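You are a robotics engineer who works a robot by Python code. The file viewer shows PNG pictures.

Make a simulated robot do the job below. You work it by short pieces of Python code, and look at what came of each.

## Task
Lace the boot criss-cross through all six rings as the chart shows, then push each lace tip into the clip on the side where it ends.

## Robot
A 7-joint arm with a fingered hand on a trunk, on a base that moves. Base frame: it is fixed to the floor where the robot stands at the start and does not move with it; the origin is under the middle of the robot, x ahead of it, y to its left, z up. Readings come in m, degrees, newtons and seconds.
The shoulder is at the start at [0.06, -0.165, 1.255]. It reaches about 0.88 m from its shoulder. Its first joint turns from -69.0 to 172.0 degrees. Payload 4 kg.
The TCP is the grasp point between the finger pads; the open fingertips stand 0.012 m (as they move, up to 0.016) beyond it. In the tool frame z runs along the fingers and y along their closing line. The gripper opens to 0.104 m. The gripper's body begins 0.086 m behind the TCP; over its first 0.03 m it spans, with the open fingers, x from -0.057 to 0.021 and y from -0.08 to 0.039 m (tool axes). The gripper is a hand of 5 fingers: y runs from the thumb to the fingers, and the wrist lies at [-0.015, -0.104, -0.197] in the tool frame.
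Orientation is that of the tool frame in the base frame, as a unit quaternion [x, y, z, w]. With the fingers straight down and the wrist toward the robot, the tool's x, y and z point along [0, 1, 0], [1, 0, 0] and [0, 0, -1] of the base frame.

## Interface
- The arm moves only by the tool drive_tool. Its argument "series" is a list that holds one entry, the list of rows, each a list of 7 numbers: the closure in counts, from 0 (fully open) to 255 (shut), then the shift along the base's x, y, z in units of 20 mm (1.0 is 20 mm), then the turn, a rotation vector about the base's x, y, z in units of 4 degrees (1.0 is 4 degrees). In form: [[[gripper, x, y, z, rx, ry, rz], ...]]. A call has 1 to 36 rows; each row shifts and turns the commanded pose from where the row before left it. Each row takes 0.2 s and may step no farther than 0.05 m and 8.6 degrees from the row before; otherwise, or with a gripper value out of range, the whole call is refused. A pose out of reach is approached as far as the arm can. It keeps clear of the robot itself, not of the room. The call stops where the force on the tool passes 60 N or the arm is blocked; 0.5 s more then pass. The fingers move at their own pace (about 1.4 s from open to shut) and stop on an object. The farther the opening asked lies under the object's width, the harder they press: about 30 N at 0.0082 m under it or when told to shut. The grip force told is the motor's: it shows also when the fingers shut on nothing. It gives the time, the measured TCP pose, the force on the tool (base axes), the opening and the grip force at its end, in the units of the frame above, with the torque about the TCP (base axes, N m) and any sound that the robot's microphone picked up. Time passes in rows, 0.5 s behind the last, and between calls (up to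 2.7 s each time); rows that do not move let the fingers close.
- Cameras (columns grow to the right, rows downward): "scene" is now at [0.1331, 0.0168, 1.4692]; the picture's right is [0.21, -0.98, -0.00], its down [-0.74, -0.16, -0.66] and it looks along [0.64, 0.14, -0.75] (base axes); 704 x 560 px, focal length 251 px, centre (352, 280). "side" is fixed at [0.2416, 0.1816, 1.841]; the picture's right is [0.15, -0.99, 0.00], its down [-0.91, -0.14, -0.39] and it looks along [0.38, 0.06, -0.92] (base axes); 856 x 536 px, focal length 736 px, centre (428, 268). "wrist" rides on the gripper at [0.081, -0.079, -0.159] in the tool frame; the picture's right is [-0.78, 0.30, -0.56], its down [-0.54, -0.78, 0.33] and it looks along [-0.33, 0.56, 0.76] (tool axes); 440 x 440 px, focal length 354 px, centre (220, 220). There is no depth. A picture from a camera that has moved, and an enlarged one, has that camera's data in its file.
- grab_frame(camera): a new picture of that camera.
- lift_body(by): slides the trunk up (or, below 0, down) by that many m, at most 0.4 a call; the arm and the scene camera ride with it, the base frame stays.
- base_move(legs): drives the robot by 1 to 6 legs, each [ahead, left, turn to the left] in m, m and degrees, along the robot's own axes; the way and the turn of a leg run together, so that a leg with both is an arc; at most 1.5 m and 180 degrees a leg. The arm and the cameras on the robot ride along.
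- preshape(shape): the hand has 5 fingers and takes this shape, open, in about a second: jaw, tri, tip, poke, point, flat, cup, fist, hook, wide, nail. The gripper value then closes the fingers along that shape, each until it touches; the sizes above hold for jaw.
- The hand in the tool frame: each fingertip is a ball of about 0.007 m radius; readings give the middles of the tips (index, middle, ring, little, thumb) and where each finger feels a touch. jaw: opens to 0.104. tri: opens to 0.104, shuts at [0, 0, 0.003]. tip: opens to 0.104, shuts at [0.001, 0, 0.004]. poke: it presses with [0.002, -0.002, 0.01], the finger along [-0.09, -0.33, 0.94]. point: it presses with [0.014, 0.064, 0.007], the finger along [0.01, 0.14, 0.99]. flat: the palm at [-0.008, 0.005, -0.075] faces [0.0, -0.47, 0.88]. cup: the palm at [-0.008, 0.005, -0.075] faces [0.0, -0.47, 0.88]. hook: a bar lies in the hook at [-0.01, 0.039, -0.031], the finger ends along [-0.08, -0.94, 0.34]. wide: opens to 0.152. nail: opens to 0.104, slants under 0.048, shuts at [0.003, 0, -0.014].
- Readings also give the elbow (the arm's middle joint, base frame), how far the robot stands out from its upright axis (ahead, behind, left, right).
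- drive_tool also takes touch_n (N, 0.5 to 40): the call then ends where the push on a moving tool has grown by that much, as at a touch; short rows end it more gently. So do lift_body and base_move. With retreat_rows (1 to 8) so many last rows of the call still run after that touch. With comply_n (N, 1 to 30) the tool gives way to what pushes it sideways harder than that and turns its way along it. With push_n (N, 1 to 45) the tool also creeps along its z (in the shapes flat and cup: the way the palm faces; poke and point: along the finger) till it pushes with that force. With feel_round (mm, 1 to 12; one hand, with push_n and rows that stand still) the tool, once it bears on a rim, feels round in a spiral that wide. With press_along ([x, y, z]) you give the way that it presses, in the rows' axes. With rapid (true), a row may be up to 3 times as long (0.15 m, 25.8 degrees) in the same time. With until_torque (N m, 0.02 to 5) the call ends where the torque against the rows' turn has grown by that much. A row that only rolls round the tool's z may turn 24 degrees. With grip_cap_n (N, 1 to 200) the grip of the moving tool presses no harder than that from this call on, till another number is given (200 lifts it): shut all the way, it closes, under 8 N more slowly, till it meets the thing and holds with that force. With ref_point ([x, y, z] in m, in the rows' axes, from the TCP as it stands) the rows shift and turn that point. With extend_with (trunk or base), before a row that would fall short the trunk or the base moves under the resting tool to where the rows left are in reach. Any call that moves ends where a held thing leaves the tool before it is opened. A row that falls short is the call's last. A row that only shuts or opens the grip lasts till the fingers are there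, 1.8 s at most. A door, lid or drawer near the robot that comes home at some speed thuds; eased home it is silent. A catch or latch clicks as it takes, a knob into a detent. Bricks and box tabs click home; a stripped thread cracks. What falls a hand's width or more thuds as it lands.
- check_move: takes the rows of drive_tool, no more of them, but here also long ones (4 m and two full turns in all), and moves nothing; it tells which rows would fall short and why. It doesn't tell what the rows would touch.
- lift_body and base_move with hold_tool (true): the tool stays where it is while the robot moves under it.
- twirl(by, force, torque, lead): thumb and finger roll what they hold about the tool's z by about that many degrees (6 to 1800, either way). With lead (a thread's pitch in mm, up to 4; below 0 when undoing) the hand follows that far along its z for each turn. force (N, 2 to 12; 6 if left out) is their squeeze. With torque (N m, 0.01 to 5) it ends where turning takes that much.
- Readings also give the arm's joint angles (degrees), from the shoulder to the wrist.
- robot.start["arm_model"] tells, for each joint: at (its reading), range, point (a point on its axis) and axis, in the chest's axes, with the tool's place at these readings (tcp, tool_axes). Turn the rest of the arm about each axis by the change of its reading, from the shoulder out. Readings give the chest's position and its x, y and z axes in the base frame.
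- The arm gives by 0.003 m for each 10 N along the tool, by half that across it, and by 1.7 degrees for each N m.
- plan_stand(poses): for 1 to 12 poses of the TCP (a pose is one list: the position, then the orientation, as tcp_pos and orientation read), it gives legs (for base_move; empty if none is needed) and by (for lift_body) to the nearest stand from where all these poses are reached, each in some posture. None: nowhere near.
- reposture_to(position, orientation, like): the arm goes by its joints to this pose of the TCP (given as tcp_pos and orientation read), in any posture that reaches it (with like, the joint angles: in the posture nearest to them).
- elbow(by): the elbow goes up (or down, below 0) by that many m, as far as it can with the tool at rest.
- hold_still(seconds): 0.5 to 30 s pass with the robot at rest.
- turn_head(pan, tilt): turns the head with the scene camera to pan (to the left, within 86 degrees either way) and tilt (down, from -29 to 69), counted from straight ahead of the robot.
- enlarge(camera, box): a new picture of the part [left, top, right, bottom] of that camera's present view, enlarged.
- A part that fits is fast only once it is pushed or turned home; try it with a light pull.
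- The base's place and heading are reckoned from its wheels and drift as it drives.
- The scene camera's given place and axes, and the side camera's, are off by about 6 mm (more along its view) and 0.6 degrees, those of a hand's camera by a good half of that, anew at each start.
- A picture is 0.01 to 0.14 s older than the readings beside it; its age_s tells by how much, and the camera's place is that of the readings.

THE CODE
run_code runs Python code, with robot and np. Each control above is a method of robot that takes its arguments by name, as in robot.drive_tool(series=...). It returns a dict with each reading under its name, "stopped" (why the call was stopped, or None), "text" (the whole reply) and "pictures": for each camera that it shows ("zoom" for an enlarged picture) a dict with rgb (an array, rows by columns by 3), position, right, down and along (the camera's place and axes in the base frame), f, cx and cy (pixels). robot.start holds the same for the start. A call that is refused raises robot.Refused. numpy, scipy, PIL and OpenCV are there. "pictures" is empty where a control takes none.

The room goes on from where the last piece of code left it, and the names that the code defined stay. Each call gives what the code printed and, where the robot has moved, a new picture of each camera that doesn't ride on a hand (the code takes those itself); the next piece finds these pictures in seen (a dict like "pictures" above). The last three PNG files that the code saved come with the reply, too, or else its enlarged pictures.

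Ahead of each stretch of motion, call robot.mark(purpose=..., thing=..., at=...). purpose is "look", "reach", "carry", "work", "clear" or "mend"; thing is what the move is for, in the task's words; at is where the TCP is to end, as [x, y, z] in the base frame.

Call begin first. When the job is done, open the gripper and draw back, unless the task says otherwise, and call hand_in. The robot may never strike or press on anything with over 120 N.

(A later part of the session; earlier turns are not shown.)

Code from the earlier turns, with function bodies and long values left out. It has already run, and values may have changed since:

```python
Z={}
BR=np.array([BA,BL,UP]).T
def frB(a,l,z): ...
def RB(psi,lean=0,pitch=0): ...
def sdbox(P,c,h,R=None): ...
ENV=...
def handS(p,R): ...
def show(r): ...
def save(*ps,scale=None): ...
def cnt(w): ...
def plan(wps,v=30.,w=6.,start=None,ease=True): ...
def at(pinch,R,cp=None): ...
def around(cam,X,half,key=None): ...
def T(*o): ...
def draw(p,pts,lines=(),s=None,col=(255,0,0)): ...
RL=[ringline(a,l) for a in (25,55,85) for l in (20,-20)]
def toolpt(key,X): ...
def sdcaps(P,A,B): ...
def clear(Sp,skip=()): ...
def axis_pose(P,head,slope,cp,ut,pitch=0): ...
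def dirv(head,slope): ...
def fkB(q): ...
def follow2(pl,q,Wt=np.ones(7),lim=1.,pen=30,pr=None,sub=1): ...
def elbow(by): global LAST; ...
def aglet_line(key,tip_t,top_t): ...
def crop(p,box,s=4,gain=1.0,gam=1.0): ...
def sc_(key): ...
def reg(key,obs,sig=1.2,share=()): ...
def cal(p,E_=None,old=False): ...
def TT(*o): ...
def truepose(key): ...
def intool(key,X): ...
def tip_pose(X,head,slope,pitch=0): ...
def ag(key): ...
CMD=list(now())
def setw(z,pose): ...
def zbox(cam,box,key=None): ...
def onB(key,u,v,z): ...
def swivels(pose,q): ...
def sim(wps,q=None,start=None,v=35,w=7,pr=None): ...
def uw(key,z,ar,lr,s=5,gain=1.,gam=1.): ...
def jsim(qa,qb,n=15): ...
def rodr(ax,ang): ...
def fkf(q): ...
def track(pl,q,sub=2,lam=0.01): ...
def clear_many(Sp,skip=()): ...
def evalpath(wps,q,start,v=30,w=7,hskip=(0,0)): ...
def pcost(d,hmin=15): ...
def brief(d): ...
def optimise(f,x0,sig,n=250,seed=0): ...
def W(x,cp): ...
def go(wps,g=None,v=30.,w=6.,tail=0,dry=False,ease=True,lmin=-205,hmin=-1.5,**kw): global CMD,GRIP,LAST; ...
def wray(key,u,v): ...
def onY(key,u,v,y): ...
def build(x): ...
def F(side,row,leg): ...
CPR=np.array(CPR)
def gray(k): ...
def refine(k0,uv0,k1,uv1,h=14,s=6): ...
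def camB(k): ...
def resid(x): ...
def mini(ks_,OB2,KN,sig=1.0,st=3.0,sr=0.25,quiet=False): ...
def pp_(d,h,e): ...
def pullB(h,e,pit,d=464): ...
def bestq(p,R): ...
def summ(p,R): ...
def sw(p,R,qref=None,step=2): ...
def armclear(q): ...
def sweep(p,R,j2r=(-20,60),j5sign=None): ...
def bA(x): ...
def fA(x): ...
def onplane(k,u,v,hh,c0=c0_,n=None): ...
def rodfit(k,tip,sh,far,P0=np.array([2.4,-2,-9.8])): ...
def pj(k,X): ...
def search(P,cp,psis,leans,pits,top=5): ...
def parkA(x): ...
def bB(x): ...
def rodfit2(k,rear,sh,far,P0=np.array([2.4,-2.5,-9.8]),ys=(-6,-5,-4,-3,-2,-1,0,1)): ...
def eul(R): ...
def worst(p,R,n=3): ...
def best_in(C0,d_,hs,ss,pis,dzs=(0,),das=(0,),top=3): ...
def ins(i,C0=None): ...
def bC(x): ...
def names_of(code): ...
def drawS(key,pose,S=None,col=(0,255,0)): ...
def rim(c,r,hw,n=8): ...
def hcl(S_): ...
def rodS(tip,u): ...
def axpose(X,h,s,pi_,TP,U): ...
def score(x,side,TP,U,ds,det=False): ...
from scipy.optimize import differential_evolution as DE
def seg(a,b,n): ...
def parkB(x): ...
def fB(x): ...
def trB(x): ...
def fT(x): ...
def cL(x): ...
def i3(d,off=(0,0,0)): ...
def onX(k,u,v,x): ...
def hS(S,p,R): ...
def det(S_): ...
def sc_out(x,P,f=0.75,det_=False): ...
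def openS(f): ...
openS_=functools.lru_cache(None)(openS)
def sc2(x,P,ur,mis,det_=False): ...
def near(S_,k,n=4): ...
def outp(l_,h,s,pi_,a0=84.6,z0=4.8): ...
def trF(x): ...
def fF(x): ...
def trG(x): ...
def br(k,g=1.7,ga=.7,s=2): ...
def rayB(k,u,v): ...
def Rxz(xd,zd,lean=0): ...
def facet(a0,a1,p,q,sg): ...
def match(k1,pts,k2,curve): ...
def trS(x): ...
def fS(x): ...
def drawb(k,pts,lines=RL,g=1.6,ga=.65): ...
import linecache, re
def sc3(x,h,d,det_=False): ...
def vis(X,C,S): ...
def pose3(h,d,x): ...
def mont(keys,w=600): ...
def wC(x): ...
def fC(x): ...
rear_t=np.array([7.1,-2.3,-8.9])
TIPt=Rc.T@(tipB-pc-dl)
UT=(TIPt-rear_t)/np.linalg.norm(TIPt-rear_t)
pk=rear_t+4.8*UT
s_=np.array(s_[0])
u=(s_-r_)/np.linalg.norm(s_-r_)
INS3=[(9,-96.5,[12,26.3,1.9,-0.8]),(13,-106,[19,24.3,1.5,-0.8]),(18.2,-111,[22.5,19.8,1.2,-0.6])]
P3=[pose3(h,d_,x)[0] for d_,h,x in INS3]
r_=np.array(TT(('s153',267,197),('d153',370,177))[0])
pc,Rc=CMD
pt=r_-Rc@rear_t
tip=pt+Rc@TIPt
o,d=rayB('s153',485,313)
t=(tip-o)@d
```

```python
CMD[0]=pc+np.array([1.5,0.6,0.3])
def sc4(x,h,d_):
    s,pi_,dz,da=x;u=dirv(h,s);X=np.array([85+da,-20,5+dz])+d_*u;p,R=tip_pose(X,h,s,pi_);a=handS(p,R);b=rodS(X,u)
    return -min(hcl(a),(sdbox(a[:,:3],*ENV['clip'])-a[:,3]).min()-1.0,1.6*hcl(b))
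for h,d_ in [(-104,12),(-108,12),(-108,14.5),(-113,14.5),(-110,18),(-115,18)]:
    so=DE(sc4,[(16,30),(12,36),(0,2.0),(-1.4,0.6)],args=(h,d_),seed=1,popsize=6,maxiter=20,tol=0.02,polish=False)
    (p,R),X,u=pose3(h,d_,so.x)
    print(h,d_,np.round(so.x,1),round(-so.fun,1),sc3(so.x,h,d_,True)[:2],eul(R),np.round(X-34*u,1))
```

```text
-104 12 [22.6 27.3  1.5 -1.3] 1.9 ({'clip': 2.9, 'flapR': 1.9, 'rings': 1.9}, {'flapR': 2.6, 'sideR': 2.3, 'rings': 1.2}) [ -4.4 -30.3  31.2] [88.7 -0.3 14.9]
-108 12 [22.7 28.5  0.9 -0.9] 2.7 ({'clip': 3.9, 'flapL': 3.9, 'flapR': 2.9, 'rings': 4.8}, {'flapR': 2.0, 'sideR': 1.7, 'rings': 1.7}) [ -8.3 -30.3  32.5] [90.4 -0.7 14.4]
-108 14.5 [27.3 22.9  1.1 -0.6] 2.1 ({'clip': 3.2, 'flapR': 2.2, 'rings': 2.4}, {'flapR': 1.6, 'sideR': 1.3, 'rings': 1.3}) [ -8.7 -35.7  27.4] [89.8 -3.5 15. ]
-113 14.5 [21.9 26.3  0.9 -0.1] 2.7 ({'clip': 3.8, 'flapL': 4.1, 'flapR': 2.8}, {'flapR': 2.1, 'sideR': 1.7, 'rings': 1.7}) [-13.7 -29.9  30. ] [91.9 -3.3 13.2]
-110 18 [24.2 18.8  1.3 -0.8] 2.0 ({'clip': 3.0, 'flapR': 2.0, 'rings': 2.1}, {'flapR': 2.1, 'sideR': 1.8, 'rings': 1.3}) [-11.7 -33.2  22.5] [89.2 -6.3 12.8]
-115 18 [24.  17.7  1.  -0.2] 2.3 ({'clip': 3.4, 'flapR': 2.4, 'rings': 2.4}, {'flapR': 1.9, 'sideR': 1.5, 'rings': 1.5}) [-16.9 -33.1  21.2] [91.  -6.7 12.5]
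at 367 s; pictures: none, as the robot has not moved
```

```python
INS3=[(12,-106,[21.5,27.6,1.2,-1.0]),(15,-110,[23,24.5,1.1,-0.8]),(18.2,-111,[23.5,20.3,1.2,-0.7])]
P3=[pose3(h,d_,x)[0] for d_,h,x in INS3]
for (d_,h,x),P in zip(INS3,P3): print(d_,h,eul(P[1]),np.round(P[0]+P[1]@pk,1),sc3(x,h,d_,True)[:2])
r=go(P3,v=2.2,w=3,tail=1,hmin=-1.2,touch_n=2.5)
zbox('wrist',[110,170,350,410],'w154');around('scene',np.array([80,-10,10.]),15,'s154');around('side',np.array([80,-3,10.]),32,'d154')
save(draw(Z['w154'],[],RL),br('s154',1.4,.7),br('d154',1.4,.7))
```

```text
12 -106 [ -6.5 -29.3  31.3] [88.4 -4.6 12.5] ({'clip': 2.8, 'flapR': 2.3, 'rings': 3.6}, {'flapR': 2.5, 'sideR': 2.2, 'rings': 1.5})
15 -110 [-10.8 -31.2  28.3] [88.7 -7.7 11.6] ({'clip': 3.5, 'flapR': 1.5, 'rings': 4.1}, {'flapR': 2.1, 'sideR': 1.8, 'rings': 1.3})
18.2 -111 [-12.5 -32.3  23.9] [ 87.9 -10.6  10.6] ({'clip': 3.7, 'flapR': 1.1, 'rings': 2.3}, {'flapR': 2.1, 'sideR': 1.8, 'rings': 1.3})
rows 9 hand ((-0.1, 'clip'), 0, 8) elbow l min -102 joint margin 30 err 0.1 arm (50.8, 'toe') end [  -1.   37.   10.  113.   38.  -47.   39. -397.  -77.    3.]
t 368.9 stop None tcpB [93.2 -9.5  2.5] F [1.2, 0.9, -0.3] w 0.0 gf 4.6 q [-1.1, 37.5, 9.4, 113.2, 37.6, -47.2, 39.3] elbow [-398.  -75.    2.] tips [0.0044, 0.0045, -0.0127] [0.0025, -0.0096, -0.0145] chestz 1.2542
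    touch: [[0.0012, -0.001, -0.0089], -, -, -, [0.0019, -0.0056, -0.0088]]
    joints allow a turn about the tool's z of: [80.0, -20.0]
read-cmd [-1.41  0.29 -0.16] [0.14 0.28 0.17]
at 369 s; pictures: scene, side, v0.png, v1.png, v2.png
```

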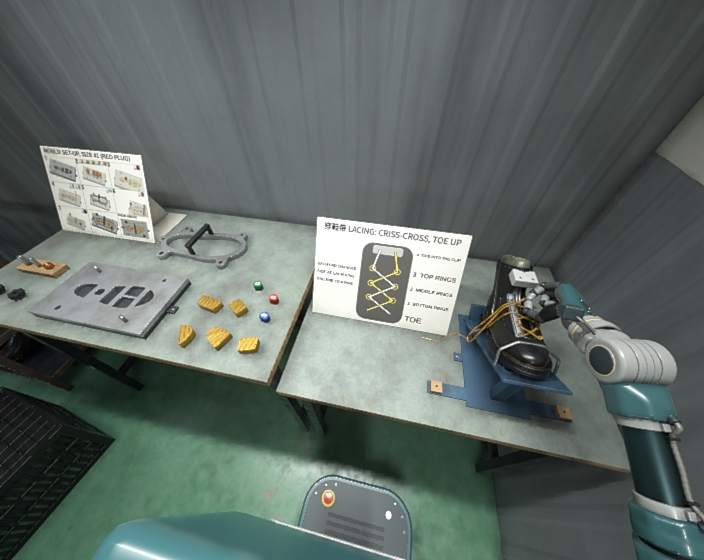

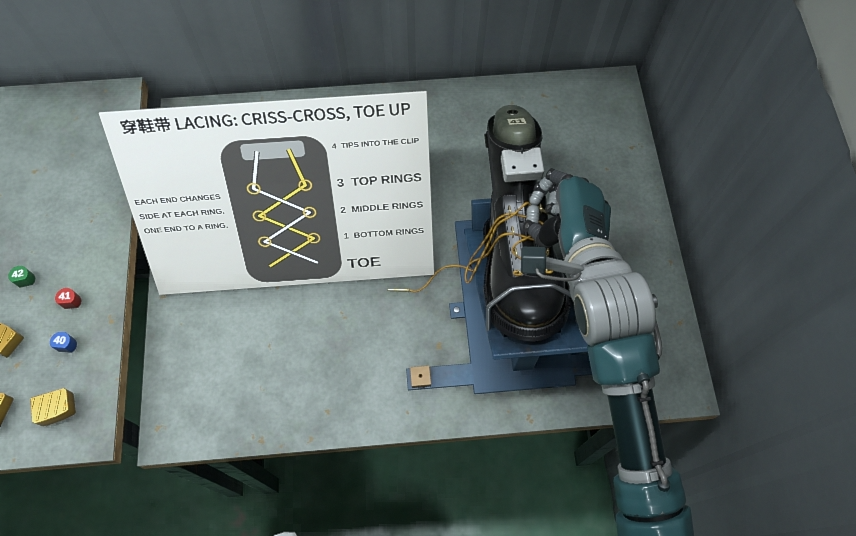

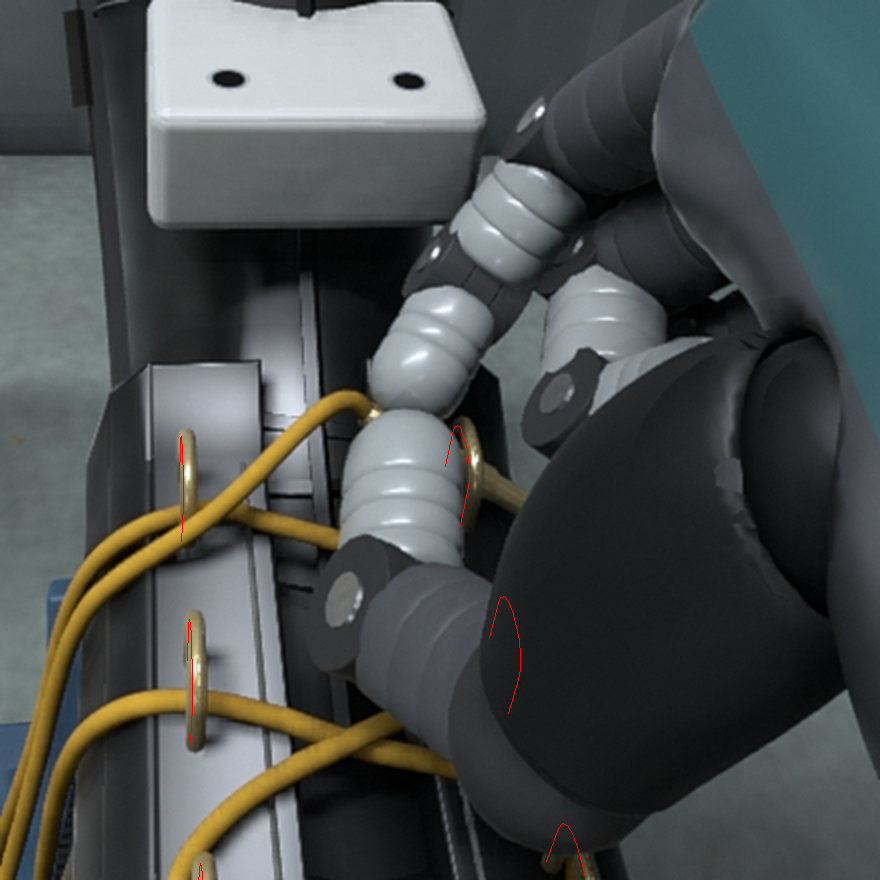

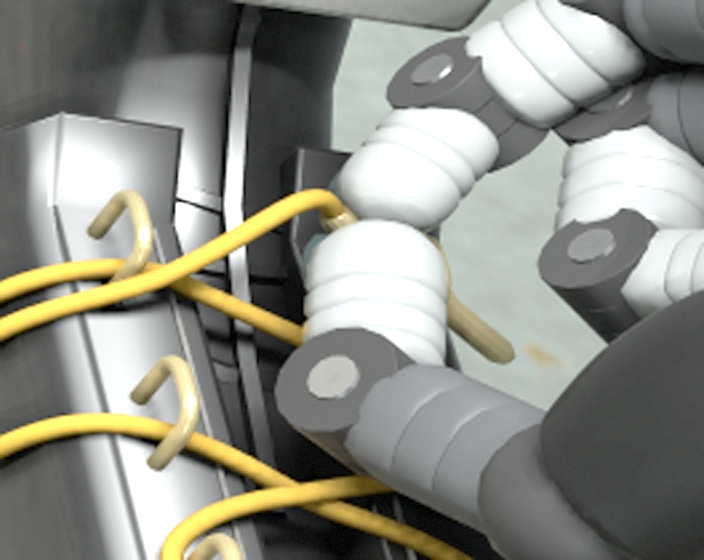

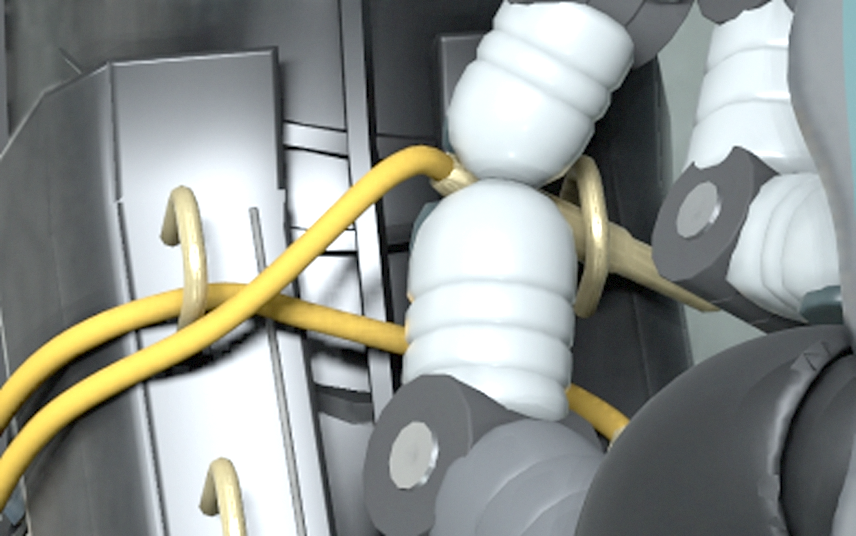

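```python
reg('w154',[(F('L',2,'f'),(195,745)),(F('L',2,'b'),(192,662)),(F('L',3,'f'),(186,553)),(F('R',1,'b'),(549,863)),((124.5,13.8,47.3),(228,78)),((124.1,-13.1,47.7),(408,81))],sig=3)
reg('s154',[(F('L',3,'b'),(96,232)),(F('L',2,'b'),(138,397)),(F('L',2,'f'),(157,463))],sig=2)
reg('d154',[(F('L',3,'b'),(170,238)),(F('L',2,'b'),(209,508)),(F('R',3,'f'),(585,310))],sig=1.5)
r_=np.array(TT(('s154',334,213),('d154',446,176))[0]);print('rear',r_,'model',CMD[0]+CMD[1]@rear_t,eul(CMD[1]))
pc,Rc=CMD;pt=r_-Rc@rear_t
print(pt-pc,'tip',pt+Rc@TIPt,worst(pt,Rc,5),det(rodS(pt+Rc@TIPt,Rc@UT)))
for f in (0.3,0.5,0.75): print(f,det(hS(openS_(f),pt,Rc)))
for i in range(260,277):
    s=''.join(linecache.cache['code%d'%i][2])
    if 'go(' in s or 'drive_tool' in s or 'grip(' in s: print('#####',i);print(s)
```

```text
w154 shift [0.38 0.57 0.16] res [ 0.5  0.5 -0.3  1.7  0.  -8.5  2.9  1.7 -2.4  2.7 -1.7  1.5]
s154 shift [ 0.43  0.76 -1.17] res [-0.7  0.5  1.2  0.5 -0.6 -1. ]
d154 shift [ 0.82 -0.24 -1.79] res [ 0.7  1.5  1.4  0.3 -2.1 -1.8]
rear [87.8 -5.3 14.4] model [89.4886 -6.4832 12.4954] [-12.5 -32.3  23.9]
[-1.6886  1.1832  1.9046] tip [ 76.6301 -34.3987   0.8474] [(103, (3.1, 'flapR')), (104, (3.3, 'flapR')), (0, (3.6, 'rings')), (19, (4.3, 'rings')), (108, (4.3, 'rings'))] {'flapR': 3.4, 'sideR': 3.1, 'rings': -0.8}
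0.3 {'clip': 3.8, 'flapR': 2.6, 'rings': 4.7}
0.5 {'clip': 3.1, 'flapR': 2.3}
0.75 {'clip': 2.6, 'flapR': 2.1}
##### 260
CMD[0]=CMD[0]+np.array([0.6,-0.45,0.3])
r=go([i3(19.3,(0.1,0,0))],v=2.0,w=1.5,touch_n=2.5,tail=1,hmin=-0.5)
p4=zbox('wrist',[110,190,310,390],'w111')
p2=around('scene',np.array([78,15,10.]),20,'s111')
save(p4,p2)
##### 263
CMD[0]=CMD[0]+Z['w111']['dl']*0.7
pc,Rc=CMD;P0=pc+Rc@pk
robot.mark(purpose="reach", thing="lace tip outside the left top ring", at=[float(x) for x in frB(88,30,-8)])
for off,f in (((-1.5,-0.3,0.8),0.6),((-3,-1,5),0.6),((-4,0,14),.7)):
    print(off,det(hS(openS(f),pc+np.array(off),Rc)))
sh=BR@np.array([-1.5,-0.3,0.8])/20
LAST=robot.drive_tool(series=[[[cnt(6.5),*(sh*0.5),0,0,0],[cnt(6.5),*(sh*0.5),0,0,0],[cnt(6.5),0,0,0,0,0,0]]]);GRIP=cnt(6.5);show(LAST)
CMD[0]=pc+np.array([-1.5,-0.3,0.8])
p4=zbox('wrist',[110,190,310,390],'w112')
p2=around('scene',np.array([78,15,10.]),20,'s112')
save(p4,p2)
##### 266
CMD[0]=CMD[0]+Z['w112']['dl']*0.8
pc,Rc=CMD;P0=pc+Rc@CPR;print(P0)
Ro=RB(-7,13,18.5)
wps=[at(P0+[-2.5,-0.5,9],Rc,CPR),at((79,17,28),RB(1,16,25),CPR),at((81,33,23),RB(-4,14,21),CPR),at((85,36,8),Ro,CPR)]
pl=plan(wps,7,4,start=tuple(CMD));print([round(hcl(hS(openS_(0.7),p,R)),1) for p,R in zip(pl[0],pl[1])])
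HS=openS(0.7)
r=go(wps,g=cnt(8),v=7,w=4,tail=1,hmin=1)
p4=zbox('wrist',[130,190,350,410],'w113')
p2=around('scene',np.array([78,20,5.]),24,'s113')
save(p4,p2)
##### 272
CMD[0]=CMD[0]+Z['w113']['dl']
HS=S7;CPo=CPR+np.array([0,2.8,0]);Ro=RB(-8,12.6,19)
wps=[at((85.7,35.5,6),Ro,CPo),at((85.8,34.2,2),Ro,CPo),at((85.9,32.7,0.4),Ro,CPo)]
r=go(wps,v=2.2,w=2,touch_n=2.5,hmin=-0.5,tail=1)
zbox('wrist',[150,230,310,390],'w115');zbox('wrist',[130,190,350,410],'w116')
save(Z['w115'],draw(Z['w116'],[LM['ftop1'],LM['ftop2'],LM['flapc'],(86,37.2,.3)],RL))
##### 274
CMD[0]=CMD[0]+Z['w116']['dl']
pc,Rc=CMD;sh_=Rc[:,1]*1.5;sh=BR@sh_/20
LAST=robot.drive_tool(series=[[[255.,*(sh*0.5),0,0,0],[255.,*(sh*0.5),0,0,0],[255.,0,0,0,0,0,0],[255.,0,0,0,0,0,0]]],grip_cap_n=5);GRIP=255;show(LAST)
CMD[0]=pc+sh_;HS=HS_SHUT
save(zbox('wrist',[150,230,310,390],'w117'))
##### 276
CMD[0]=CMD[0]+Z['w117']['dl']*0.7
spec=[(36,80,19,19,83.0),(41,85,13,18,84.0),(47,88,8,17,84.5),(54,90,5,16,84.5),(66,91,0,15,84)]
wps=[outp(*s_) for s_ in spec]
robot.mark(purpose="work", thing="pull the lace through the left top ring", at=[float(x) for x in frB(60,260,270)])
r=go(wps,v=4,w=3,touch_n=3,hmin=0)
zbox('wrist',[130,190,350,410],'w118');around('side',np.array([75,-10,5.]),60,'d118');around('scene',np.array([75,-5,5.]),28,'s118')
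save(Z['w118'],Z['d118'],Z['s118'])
at 369 s; pictures: none, as the robot has not moved
```

```python
CMD[0]=pc+np.array([-0.2,0.7,0.6])
pc,Rc=CMD;s1=Rc@UT*1.8+np.array([0.3,0,-0.2]);s2=np.array([-1.0,0.5,1.0])
print(det(handS(pc+s1,Rc)),det(hS(openS_(0.6),pc+s1+s2,Rc)))
a1=BR@s1/20;a2=BR@s2/20
LAST=robot.drive_tool(series=[[[255,*a1,0,0,0],[255,0,0,0,0,0,0]]],touch_n=3);show(LAST)
robot.mark(purpose="reach", thing="lace tip outside the right top ring", at=[float(x) for x in frB(84,-32,-8)])
LAST=robot.drive_tool(series=[[[cnt(6.5),*(a2*0.5),0,0,0],[cnt(6.5),*(a2*0.5),0,0,0],[cnt(6.5),0,0,0,0,0,0]]]);GRIP=cnt(6.5);show(LAST)
CMD[0]=pc+s1+s2;HS=openS_(0.6)
zbox('wrist',[110,170,350,410],'w155');around('scene',np.array([80,-15,10.]),15,'s155');around('side',np.array([80,-8,10.]),32,'d155')
save(draw(Z['w155'],[],RL),br('s155',1.4,.7),br('d155',1.4,.7))
```

```text
{'clip': 4.5, 'flapR': 0.7, 'rings': 1.4} {'clip': 3.3, 'flapR': 0.6, 'rings': 3.3}
t 369.4 stop None tcpB [ 92.7 -11.7   2.1] F [1.1, 1.4, 0.3] w 0.0 gf 4.5 q [-1.4, 37.6, 9.6, 113.1, 37.8, -46.8, 39.0] elbow [-401.  -78.    8.] tips [0.0044, 0.0045, -0.0127] [0.0025, -0.0096, -0.0145] chestz 1.2543
    touch: [[0.0011, -0.0007, -0.0094], -, -, -, [0.0026, -0.0047, -0.0091]]
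    joints allow a turn about the tool's z of: [80.0, -20.0]
t 370.6 stop None tcpB [ 91.7 -10.9   2.6] F [-0.2, -0.6, -0.1] w 0.0078 gf 0.0 q [-1.4, 37.6, 9.6, 113.1, 37.8, -46.9, 39.1] elbow [-401.  -78.    8.] tips [0.0031, 0.0112, -0.0133] [0.002, -0.0114, -0.0153] chestz 1.2542
    joints allow a turn about the tool's z of: [80.0, -20.0]
at 371 s; pictures: scene, side, v0.png, v1.png, v2.png
```

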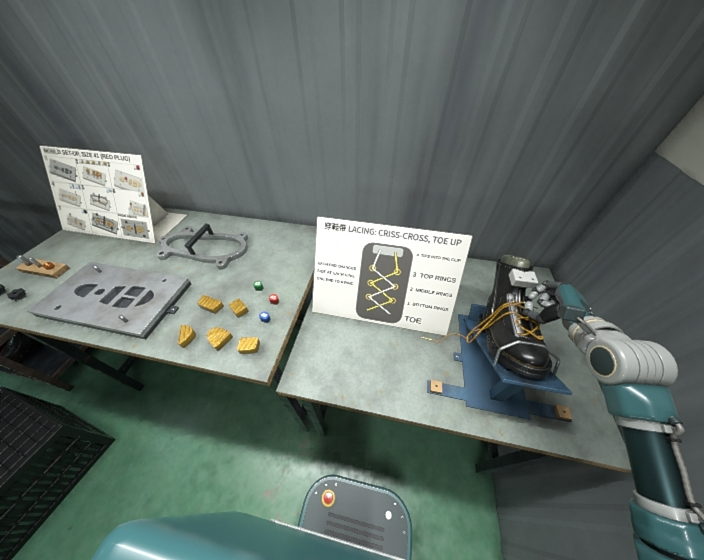

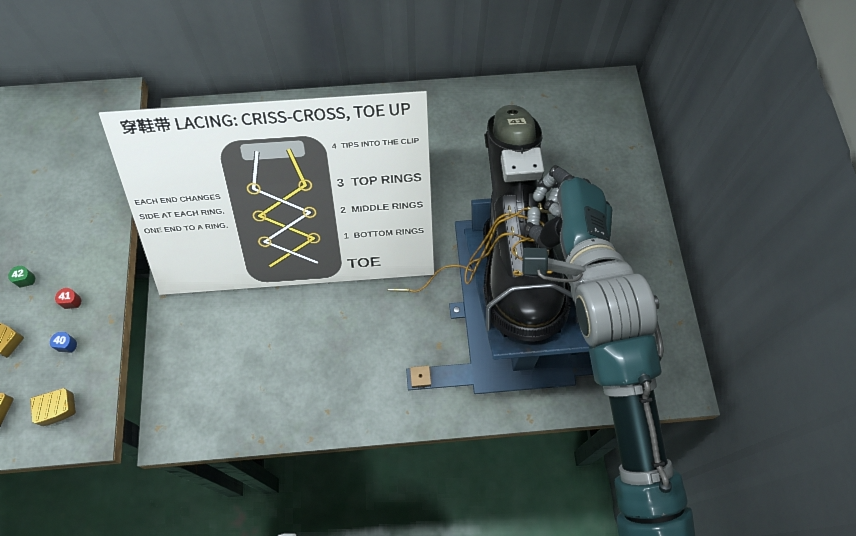

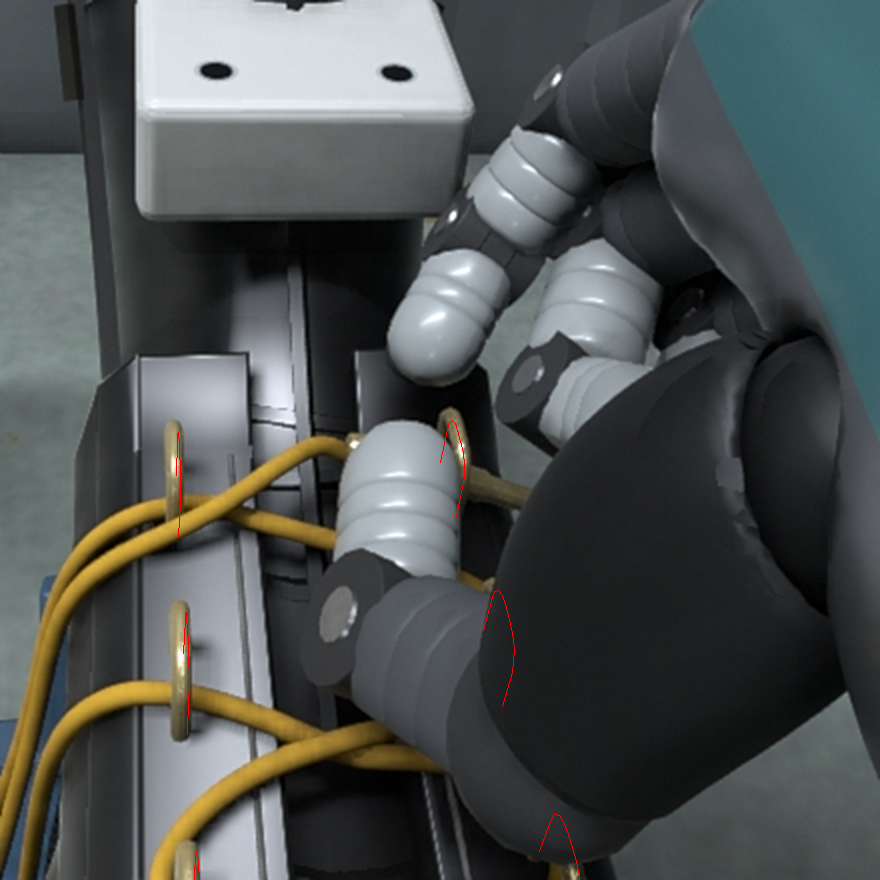

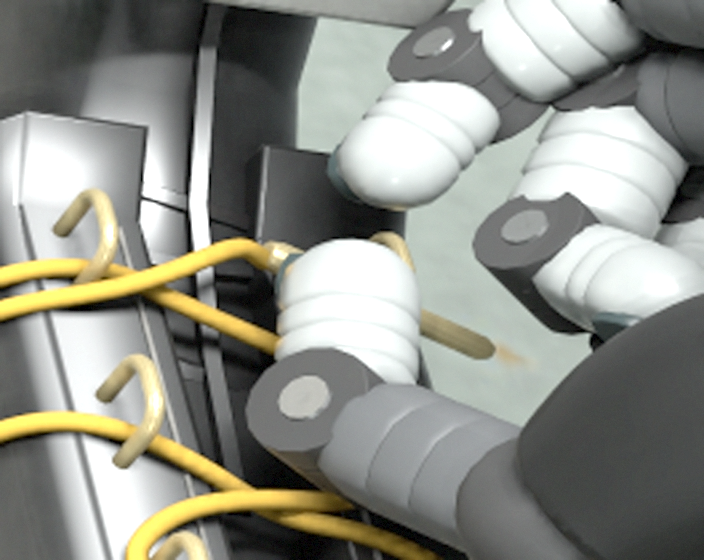

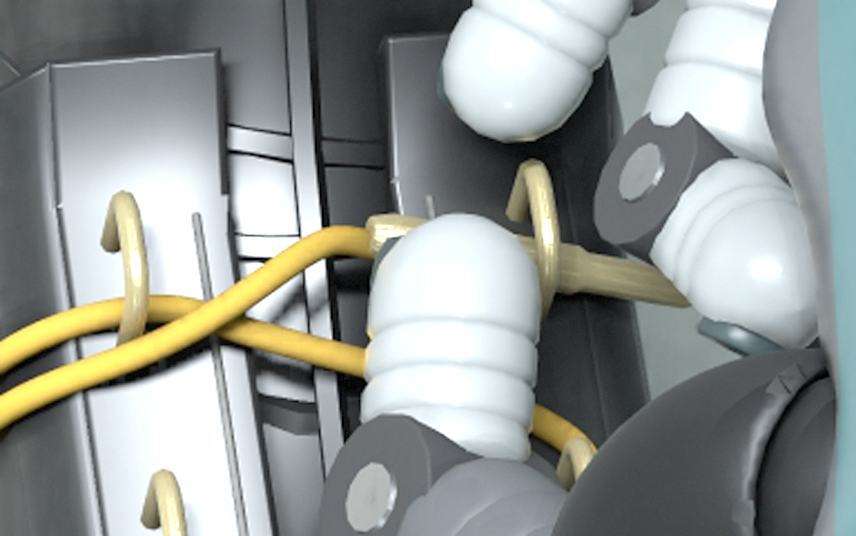

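```python
reg('w155',[(F('L',2,'f'),(179,735)),(F('L',3,'f'),(173,545)),((124.5,13.8,47.3),(215,70)),((124.1,-13.1,47.7),(397,73))],sig=3)
reg('s155',[(F('L',3,'b'),(62,229)),(F('L',2,'b'),(105,395)),(F('L',2,'f'),(123,461))],sig=2)
reg('d155',[(F('L',3,'b'),(110,243)),(F('L',2,'b'),(150,520)),(F('R',3,'b'),(517,214))],sig=1.5)
print('rear',TT(('s155',268,255),('d155',371,235)),TT(('w155',349,447),('d155',371,235)))
print('sh',TT(('w155',490,486),('d155',577,269)))
for z in (0,1,2,3,4): print(z,onB('d155',371,235,z),onB('d155',577,269,z),onB('s155',494,352,z),onB('s155',268,255,z))
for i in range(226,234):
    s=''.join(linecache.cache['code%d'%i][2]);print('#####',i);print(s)
```

```text
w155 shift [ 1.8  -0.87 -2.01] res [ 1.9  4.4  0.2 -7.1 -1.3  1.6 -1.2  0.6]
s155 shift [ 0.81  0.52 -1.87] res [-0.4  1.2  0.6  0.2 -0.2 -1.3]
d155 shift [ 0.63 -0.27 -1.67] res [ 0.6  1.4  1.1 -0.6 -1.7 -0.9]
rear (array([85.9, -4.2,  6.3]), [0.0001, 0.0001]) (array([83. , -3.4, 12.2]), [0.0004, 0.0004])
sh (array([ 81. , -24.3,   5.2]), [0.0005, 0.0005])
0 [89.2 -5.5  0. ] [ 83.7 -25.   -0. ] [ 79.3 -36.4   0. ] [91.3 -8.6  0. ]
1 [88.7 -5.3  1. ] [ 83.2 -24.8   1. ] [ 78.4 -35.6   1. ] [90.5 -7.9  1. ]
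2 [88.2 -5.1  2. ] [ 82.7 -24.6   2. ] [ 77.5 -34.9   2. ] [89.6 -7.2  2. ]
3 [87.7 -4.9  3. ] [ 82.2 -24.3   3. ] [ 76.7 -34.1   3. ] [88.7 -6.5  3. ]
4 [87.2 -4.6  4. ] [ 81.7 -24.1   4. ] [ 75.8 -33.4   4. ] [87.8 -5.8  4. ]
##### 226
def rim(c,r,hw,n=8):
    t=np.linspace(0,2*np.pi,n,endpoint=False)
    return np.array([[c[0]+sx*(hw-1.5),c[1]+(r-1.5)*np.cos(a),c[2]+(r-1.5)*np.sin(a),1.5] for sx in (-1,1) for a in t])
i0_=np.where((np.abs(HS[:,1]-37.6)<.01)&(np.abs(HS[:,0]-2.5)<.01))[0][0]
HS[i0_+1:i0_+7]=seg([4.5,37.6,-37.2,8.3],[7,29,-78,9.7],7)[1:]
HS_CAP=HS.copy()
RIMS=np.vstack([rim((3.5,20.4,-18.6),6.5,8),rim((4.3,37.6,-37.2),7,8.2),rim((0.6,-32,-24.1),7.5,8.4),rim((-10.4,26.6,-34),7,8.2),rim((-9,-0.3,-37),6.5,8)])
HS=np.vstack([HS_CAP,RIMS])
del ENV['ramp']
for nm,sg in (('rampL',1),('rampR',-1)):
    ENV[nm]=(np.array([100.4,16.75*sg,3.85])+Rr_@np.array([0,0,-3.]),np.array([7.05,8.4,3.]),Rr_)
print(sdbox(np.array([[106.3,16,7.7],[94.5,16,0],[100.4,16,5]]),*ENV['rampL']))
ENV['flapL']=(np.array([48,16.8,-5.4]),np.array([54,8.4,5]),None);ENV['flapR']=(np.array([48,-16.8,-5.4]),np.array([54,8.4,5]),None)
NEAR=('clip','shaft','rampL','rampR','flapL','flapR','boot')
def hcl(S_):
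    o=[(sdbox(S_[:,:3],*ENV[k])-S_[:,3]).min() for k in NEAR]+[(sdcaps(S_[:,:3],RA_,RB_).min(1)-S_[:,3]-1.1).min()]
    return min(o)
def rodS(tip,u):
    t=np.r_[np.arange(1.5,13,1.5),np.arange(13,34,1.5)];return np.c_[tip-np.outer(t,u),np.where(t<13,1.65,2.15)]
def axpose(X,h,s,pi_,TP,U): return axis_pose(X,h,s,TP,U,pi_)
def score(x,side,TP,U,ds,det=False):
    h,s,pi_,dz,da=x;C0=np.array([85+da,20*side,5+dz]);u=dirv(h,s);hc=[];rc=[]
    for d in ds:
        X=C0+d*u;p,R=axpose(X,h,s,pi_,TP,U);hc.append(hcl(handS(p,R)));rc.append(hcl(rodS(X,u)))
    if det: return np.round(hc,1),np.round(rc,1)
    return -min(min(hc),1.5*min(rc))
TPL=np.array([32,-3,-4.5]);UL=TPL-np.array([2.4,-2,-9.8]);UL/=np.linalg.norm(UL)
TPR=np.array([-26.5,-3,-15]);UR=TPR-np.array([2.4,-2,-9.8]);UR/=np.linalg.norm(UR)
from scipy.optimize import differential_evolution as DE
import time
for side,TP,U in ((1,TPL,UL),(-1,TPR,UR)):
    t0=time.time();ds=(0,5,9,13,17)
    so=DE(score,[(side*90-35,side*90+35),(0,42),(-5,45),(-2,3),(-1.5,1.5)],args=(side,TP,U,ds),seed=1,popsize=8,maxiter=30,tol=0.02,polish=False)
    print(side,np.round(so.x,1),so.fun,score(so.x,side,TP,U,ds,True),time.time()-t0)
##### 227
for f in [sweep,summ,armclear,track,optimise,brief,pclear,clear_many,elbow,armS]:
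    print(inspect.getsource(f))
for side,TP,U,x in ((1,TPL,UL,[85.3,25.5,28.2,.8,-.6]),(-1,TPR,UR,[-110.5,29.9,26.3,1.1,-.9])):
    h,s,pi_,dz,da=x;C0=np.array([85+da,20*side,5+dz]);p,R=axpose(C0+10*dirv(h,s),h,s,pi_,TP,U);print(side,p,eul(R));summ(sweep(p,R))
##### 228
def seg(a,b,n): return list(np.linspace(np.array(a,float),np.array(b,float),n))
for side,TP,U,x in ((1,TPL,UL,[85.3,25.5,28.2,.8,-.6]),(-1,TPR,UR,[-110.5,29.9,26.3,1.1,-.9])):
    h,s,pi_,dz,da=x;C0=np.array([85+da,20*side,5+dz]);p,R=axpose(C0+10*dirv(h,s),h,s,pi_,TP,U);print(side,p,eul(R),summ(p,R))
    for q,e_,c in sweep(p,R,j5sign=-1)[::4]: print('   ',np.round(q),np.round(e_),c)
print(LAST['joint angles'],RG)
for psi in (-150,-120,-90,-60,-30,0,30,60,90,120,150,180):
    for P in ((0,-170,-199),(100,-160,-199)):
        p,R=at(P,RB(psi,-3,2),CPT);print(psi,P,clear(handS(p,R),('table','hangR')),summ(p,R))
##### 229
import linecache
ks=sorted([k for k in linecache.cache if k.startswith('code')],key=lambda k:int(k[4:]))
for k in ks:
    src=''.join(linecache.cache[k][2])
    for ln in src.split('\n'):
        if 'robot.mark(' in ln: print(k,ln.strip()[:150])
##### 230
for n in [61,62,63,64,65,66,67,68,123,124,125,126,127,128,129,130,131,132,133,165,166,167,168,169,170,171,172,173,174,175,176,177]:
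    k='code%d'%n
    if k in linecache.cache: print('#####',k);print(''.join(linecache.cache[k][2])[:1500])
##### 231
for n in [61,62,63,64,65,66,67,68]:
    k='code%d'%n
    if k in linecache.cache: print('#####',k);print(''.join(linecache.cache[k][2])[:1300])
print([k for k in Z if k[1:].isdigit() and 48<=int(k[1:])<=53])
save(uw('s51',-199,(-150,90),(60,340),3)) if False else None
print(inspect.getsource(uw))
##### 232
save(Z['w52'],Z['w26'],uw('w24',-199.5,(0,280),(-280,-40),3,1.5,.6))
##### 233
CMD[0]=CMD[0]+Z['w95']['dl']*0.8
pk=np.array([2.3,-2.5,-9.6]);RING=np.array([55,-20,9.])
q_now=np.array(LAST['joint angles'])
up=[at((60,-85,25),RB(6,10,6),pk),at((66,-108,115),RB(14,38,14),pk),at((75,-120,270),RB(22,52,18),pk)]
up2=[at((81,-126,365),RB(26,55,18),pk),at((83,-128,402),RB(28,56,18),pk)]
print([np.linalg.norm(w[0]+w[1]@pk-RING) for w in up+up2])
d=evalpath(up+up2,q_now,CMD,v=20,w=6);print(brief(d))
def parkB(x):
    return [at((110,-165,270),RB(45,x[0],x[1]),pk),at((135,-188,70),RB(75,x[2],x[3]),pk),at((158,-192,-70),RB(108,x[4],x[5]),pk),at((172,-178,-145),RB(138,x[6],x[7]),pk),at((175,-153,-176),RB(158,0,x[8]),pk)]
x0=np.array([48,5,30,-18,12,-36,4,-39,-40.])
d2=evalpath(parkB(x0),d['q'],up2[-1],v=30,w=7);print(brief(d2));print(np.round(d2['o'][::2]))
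at 371 s; pictures: none, as the robot has not moved
```

```python
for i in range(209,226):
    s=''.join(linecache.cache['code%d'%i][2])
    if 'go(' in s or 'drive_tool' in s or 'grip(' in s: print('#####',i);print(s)
ur=np.array([86-79.3,-4.2+36.5,3.]);ur/=np.linalg.norm(ur)
P=np.array([80.1,-32.0,1.8])
for mis in (3,8):
    so=DE(sc2,[(-40,20),(-35,25),(-5,30),(-1,3.5)],args=(P,ur,mis),seed=1,popsize=7,maxiter=25,tol=0.02,polish=False)
    print(mis,np.round(so.x,1),round(-so.fun,1),sc2(so.x,P,ur,mis,True))
for x in ([-12,5,8,2],[-12,0,10,2],[-12,-8,10,2],[-12,10,5,2],[-12,5,14,2]): print(x,sc2(x,P,ur,3,True))
```

```text
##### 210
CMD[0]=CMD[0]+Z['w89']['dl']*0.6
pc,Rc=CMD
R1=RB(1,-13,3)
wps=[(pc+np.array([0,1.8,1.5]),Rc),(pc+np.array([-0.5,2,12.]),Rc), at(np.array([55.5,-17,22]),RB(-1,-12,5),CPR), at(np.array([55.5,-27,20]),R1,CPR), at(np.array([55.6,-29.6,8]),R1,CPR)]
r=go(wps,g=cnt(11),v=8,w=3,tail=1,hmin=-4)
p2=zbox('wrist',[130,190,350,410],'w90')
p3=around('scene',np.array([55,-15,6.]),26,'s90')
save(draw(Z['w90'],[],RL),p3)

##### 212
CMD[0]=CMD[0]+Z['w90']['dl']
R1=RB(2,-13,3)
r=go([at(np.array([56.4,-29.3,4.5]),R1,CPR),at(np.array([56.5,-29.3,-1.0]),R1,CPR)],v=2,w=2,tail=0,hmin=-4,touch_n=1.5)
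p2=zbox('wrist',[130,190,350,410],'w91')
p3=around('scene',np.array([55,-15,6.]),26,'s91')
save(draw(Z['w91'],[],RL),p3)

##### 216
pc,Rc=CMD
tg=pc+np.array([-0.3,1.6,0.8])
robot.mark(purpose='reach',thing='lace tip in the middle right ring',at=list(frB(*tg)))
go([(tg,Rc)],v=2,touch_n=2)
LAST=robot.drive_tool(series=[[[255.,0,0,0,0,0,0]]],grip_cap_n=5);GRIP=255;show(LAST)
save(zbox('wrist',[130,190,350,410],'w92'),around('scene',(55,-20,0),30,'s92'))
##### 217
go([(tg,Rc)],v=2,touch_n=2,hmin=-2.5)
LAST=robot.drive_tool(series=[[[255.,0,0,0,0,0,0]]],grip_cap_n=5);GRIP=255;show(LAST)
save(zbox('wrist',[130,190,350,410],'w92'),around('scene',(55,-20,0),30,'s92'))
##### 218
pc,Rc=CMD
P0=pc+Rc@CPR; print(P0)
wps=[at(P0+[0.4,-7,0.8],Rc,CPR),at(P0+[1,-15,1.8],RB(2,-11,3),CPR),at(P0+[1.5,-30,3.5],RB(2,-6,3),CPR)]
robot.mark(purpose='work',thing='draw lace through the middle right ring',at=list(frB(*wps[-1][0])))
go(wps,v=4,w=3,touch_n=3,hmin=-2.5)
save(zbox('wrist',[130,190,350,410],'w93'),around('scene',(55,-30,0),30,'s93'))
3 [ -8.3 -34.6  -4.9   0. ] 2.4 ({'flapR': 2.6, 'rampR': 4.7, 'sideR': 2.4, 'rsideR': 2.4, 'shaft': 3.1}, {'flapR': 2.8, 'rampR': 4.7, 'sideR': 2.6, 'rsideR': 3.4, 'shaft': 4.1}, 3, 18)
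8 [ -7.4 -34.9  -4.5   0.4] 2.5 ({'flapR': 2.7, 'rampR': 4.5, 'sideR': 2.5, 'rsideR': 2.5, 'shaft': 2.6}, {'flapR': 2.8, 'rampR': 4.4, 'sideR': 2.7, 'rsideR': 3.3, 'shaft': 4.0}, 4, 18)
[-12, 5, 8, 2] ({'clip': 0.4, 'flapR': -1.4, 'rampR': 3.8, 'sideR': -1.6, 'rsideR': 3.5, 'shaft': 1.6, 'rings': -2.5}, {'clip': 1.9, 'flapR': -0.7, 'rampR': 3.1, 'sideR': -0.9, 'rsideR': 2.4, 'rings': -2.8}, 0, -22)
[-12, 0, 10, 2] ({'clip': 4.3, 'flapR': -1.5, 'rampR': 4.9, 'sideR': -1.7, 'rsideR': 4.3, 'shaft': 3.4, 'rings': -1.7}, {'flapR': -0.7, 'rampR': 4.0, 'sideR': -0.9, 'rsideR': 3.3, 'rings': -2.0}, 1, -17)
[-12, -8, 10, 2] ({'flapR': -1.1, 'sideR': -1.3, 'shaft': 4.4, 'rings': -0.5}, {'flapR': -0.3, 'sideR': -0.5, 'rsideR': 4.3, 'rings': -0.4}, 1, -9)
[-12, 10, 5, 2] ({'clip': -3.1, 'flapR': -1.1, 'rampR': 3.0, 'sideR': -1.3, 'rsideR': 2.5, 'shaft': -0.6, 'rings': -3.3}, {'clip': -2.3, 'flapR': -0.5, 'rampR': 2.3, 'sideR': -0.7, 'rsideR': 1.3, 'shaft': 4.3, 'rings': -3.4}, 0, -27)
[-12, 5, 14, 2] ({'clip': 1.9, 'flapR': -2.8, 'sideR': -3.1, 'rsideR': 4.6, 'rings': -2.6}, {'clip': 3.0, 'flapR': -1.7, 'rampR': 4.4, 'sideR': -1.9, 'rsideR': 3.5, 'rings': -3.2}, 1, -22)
at 371 s; pictures: none, as the robot has not moved
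```

```python
CMD[0]=CMD[0]+np.array([0.3,-1.2,-0.5])
pc,Rc=CMD;P0=pc+Rc@CPR;print(P0,'thumb',pc+Rc@np.array([2,-11.4,-15.3]),'index',pc+Rc@np.array([3.1,11.2,-13.3]))
CPo=CPR+np.array([0,2.8,0])
for x in ([-10,-22,0,2.8],[-10,-28,0,2.8],[-10,-28,-4,2.8],[-10,-18,0,2.8],[-10,-24,4,2.8]): print(x,sc2(x,P,ur,3,True))
Ro=RB(-10,-25,0)
rod=rodS(np.array([79.3,-36.5,1.5]),-np.array([6.7,32.3,4.])/33.2)
def hrod(S): return round(float((np.linalg.norm(S[:,None,:3]-rod[None,:,:3],axis=2)-S[:,None,3]-rod[None,:,3]).min()),1)
wps=[at(P0+[-1.5,0.5,7],RB(-12.5,-32,22),CPR),at((83,-19,21.5),RB(-12,-30,16),CPR),at((80.5,-31,18),RB(-11,-27,7),CPo),at((80,-33,9),Ro,CPo)]
pl=plan(wps,6,4,start=tuple(CMD));print(hrod(hS(openS_(0.6),pc,Rc)),[(round(hcl(hS(openS_(0.72),p,R)),1),hrod(hS(openS_(0.72),p,R))) for p,R in zip(pl[0],pl[1])])
o,_=track(pl,LAST['joint angles']);print(np.round(o[::2]))
```

```text
[ 87.5897 -12.4397  12.0666] thumb [ 76.4594 -10.997   11.7756] index [ 96.7703 -18.5634  18.5718]
[-10, -22, 0, 2.8] ({'flapR': 1.1, 'sideR': 0.9, 'rsideR': 3.8, 'shaft': 1.3, 'rings': 3.2}, {'flapR': 1.5, 'rampR': 4.4, 'sideR': 1.3, 'rsideR': 3.5, 'rings': 3.2}, 2, 5)
[-10, -28, 0, 2.8] ({'flapR': 1.2, 'sideR': 1.1, 'rsideR': 4.2, 'shaft': 3.2, 'rings': 3.7}, {'flapR': 1.6, 'sideR': 1.5, 'rsideR': 4.3, 'rings': 4.1}, 2, 11)
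[-10, -28, -4, 2.8] ({'flapR': 1.9, 'sideR': 1.7, 'rsideR': 3.4, 'shaft': 2.2, 'rings': 3.8}, {'flapR': 2.1, 'rampR': 4.6, 'sideR': 2.0, 'rsideR': 3.5, 'rings': 4.6}, 1, 11)
[-10, -18, 0, 2.8] ({'flapR': 1.0, 'rampR': 4.9, 'sideR': 0.8, 'rsideR': 3.5, 'shaft': 0.3, 'rings': 2.7}, {'flapR': 1.4, 'rampR': 3.9, 'sideR': 1.2, 'rsideR': 3.0, 'rings': 2.6}, 2, 1)
[-10, -24, 4, 2.8] ({'flapR': 0.5, 'sideR': 0.3, 'rsideR': 4.7, 'shaft': 3.5, 'rings': 3.3}, {'flapR': 1.1, 'sideR': 0.9, 'rsideR': 4.5, 'rings': 3.2}, 2, 7)
0.9 [(np.float64(0.8), 1.9), (np.float64(1.1), 3.4), (np.float64(-0.2), 5.3), (np.float64(-1.9), 6.9), (np.float64(-1.7), 9.7), (np.float64(1.7), 12.2), (np.float64(3.8), 13.4), (np.float64(5.7), 13.8), (np.float64(4.9), 12.4), (np.float64(3.9), 9.6), (np.float64(3.1), 7.6)]
[[  -2.   39.    9.  112.   41.  -46.   37. -398.  -85.    9.   32.    0.]
 [  -2.   45.    8.  110.   52.  -42.   29. -398. -110.   32.   34.    0.]
 [  -0.   50.    6.  108.   60.  -43.   25. -391. -129.   54.   36.    0.]
 [   4.   54.    4.  106.   62.  -51.   28. -379. -143.   73.   38.    0.]
 [   9.   56.   -0.  103.   65.  -58.   29. -362. -150.   88.   41.    0.]
 [  13.   57.   -4.  101.   66.  -63.   29. -349. -151.   93.   43.    0.]]
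at 371 s; pictures: none, as the robot has not moved
```

```python
S7=openS_(0.72);Ro=RB(-10,-26,-1)
def wO(x): return W(x,CPR)+[at((80,-33,9),Ro,CPo)]
def fO(x):
    pl=plan(wO(x),4,3,start=tuple(CMD));c=np.array([hcl(hS(S7,p,R)) for p,R in zip(pl[0],pl[1])])
    need=np.minimum(3.2,0.8+0.7*np.arange(len(c)))
    return np.linalg.norm(pl[2],axis=1).sum()+0.7*np.linalg.norm(pl[3],axis=1).sum()+25*np.maximum(0,need-c)[:-2].sum()
x0=np.array([84,-11.5,21,-12.5,-32,22, 81,-19,25,-12,-30,15, 80,-31,20,-11,-27,6.])
xO,c=optimise(fO,x0,[1.5,1.5,1.5,1.5,1.5,2]*3,n=250);print(np.round(xO.reshape(-1,6),1),c)
pl=plan(wO(xO),6,4,start=tuple(CMD));print([(float(round(hcl(hS(S7,p,R)),1)),hrod(hS(S7,p,R))) for p,R in zip(pl[0],pl[1])])
```

```text
[[ 81.9 -12.4  18.  -19.  -28.6  17.9]
 [ 78.4 -19.1  22.3 -13.4 -26.4  11.1]
 [ 76.7 -30.4  14.7 -12.3 -26.1   8.8]] 58.29074358481077
[(1.7, 3.3), (2.1, 6.8), (2.9, 10.4), (3.6, 13.7), (4.5, 15.9), (3.7, 15.3), (3.3, 13.2), (3.8, 11.4), (4.5, 9.6), (3.9, 8.2), (3.1, 7.5)]
at 371 s; pictures: none, as the robot has not moved
```

```python
x=np.array([83,-12,19,-16,-30,19, 79,-19,23.5,-13,-27,12, 78,-31,18,-11.5,-26,6.])
pl=plan(wO(x),6,4,start=tuple(CMD));print([(float(round(hcl(hS(S7,p,R)),1))) for p,R in zip(pl[0],pl[1])])
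HS=S7
r=go(wO(x),g=cnt(8),v=6,w=4,tail=1,hmin=0.8)
zbox('wrist',[110,190,330,410],'w156');around('scene',np.array([80,-22,5.]),16,'s156');around('side',np.array([80,-18,5.]),32,'d156')
save(drawb('w156',[],RL,1.3,.75),br('s156',1.4,.7),br('d156',1.4,.7))
```

```text
[1.5, 1.6, 1.4, 2.2, 4.7, 5.8, 5.2, 4.4, 3.5, 3.1]
rows 11 hand ((1.4, 'clip'), 2, 10) elbow l min -144 joint margin 31 err 0.2 arm (63.7, 'toe') end [  14.   54.   -2.  100.   66.  -65.   28. -345. -144.   83.]
t 373.6 stop None tcpB [ 77.5 -29.7  -1.2] F [-0.2, 0.4, -0.5] w 0.0087 gf 0.1 q [13.9, 54.1, -2.0, 100.5, 65.1, -65.8, 28.1] elbow [-348. -149.   82.] tips [0.0028, 0.0125, -0.0125] [0.002, -0.0114, -0.0153] chestz 1.2556
    joints allow a turn about the tool's z of: [170.0, -120.0]
read-cmd [-1.21  1.14  0.48] [0.35 0.19 0.08]
at 374 s; pictures: scene, side, v0.png, v1.png, v2.png
```

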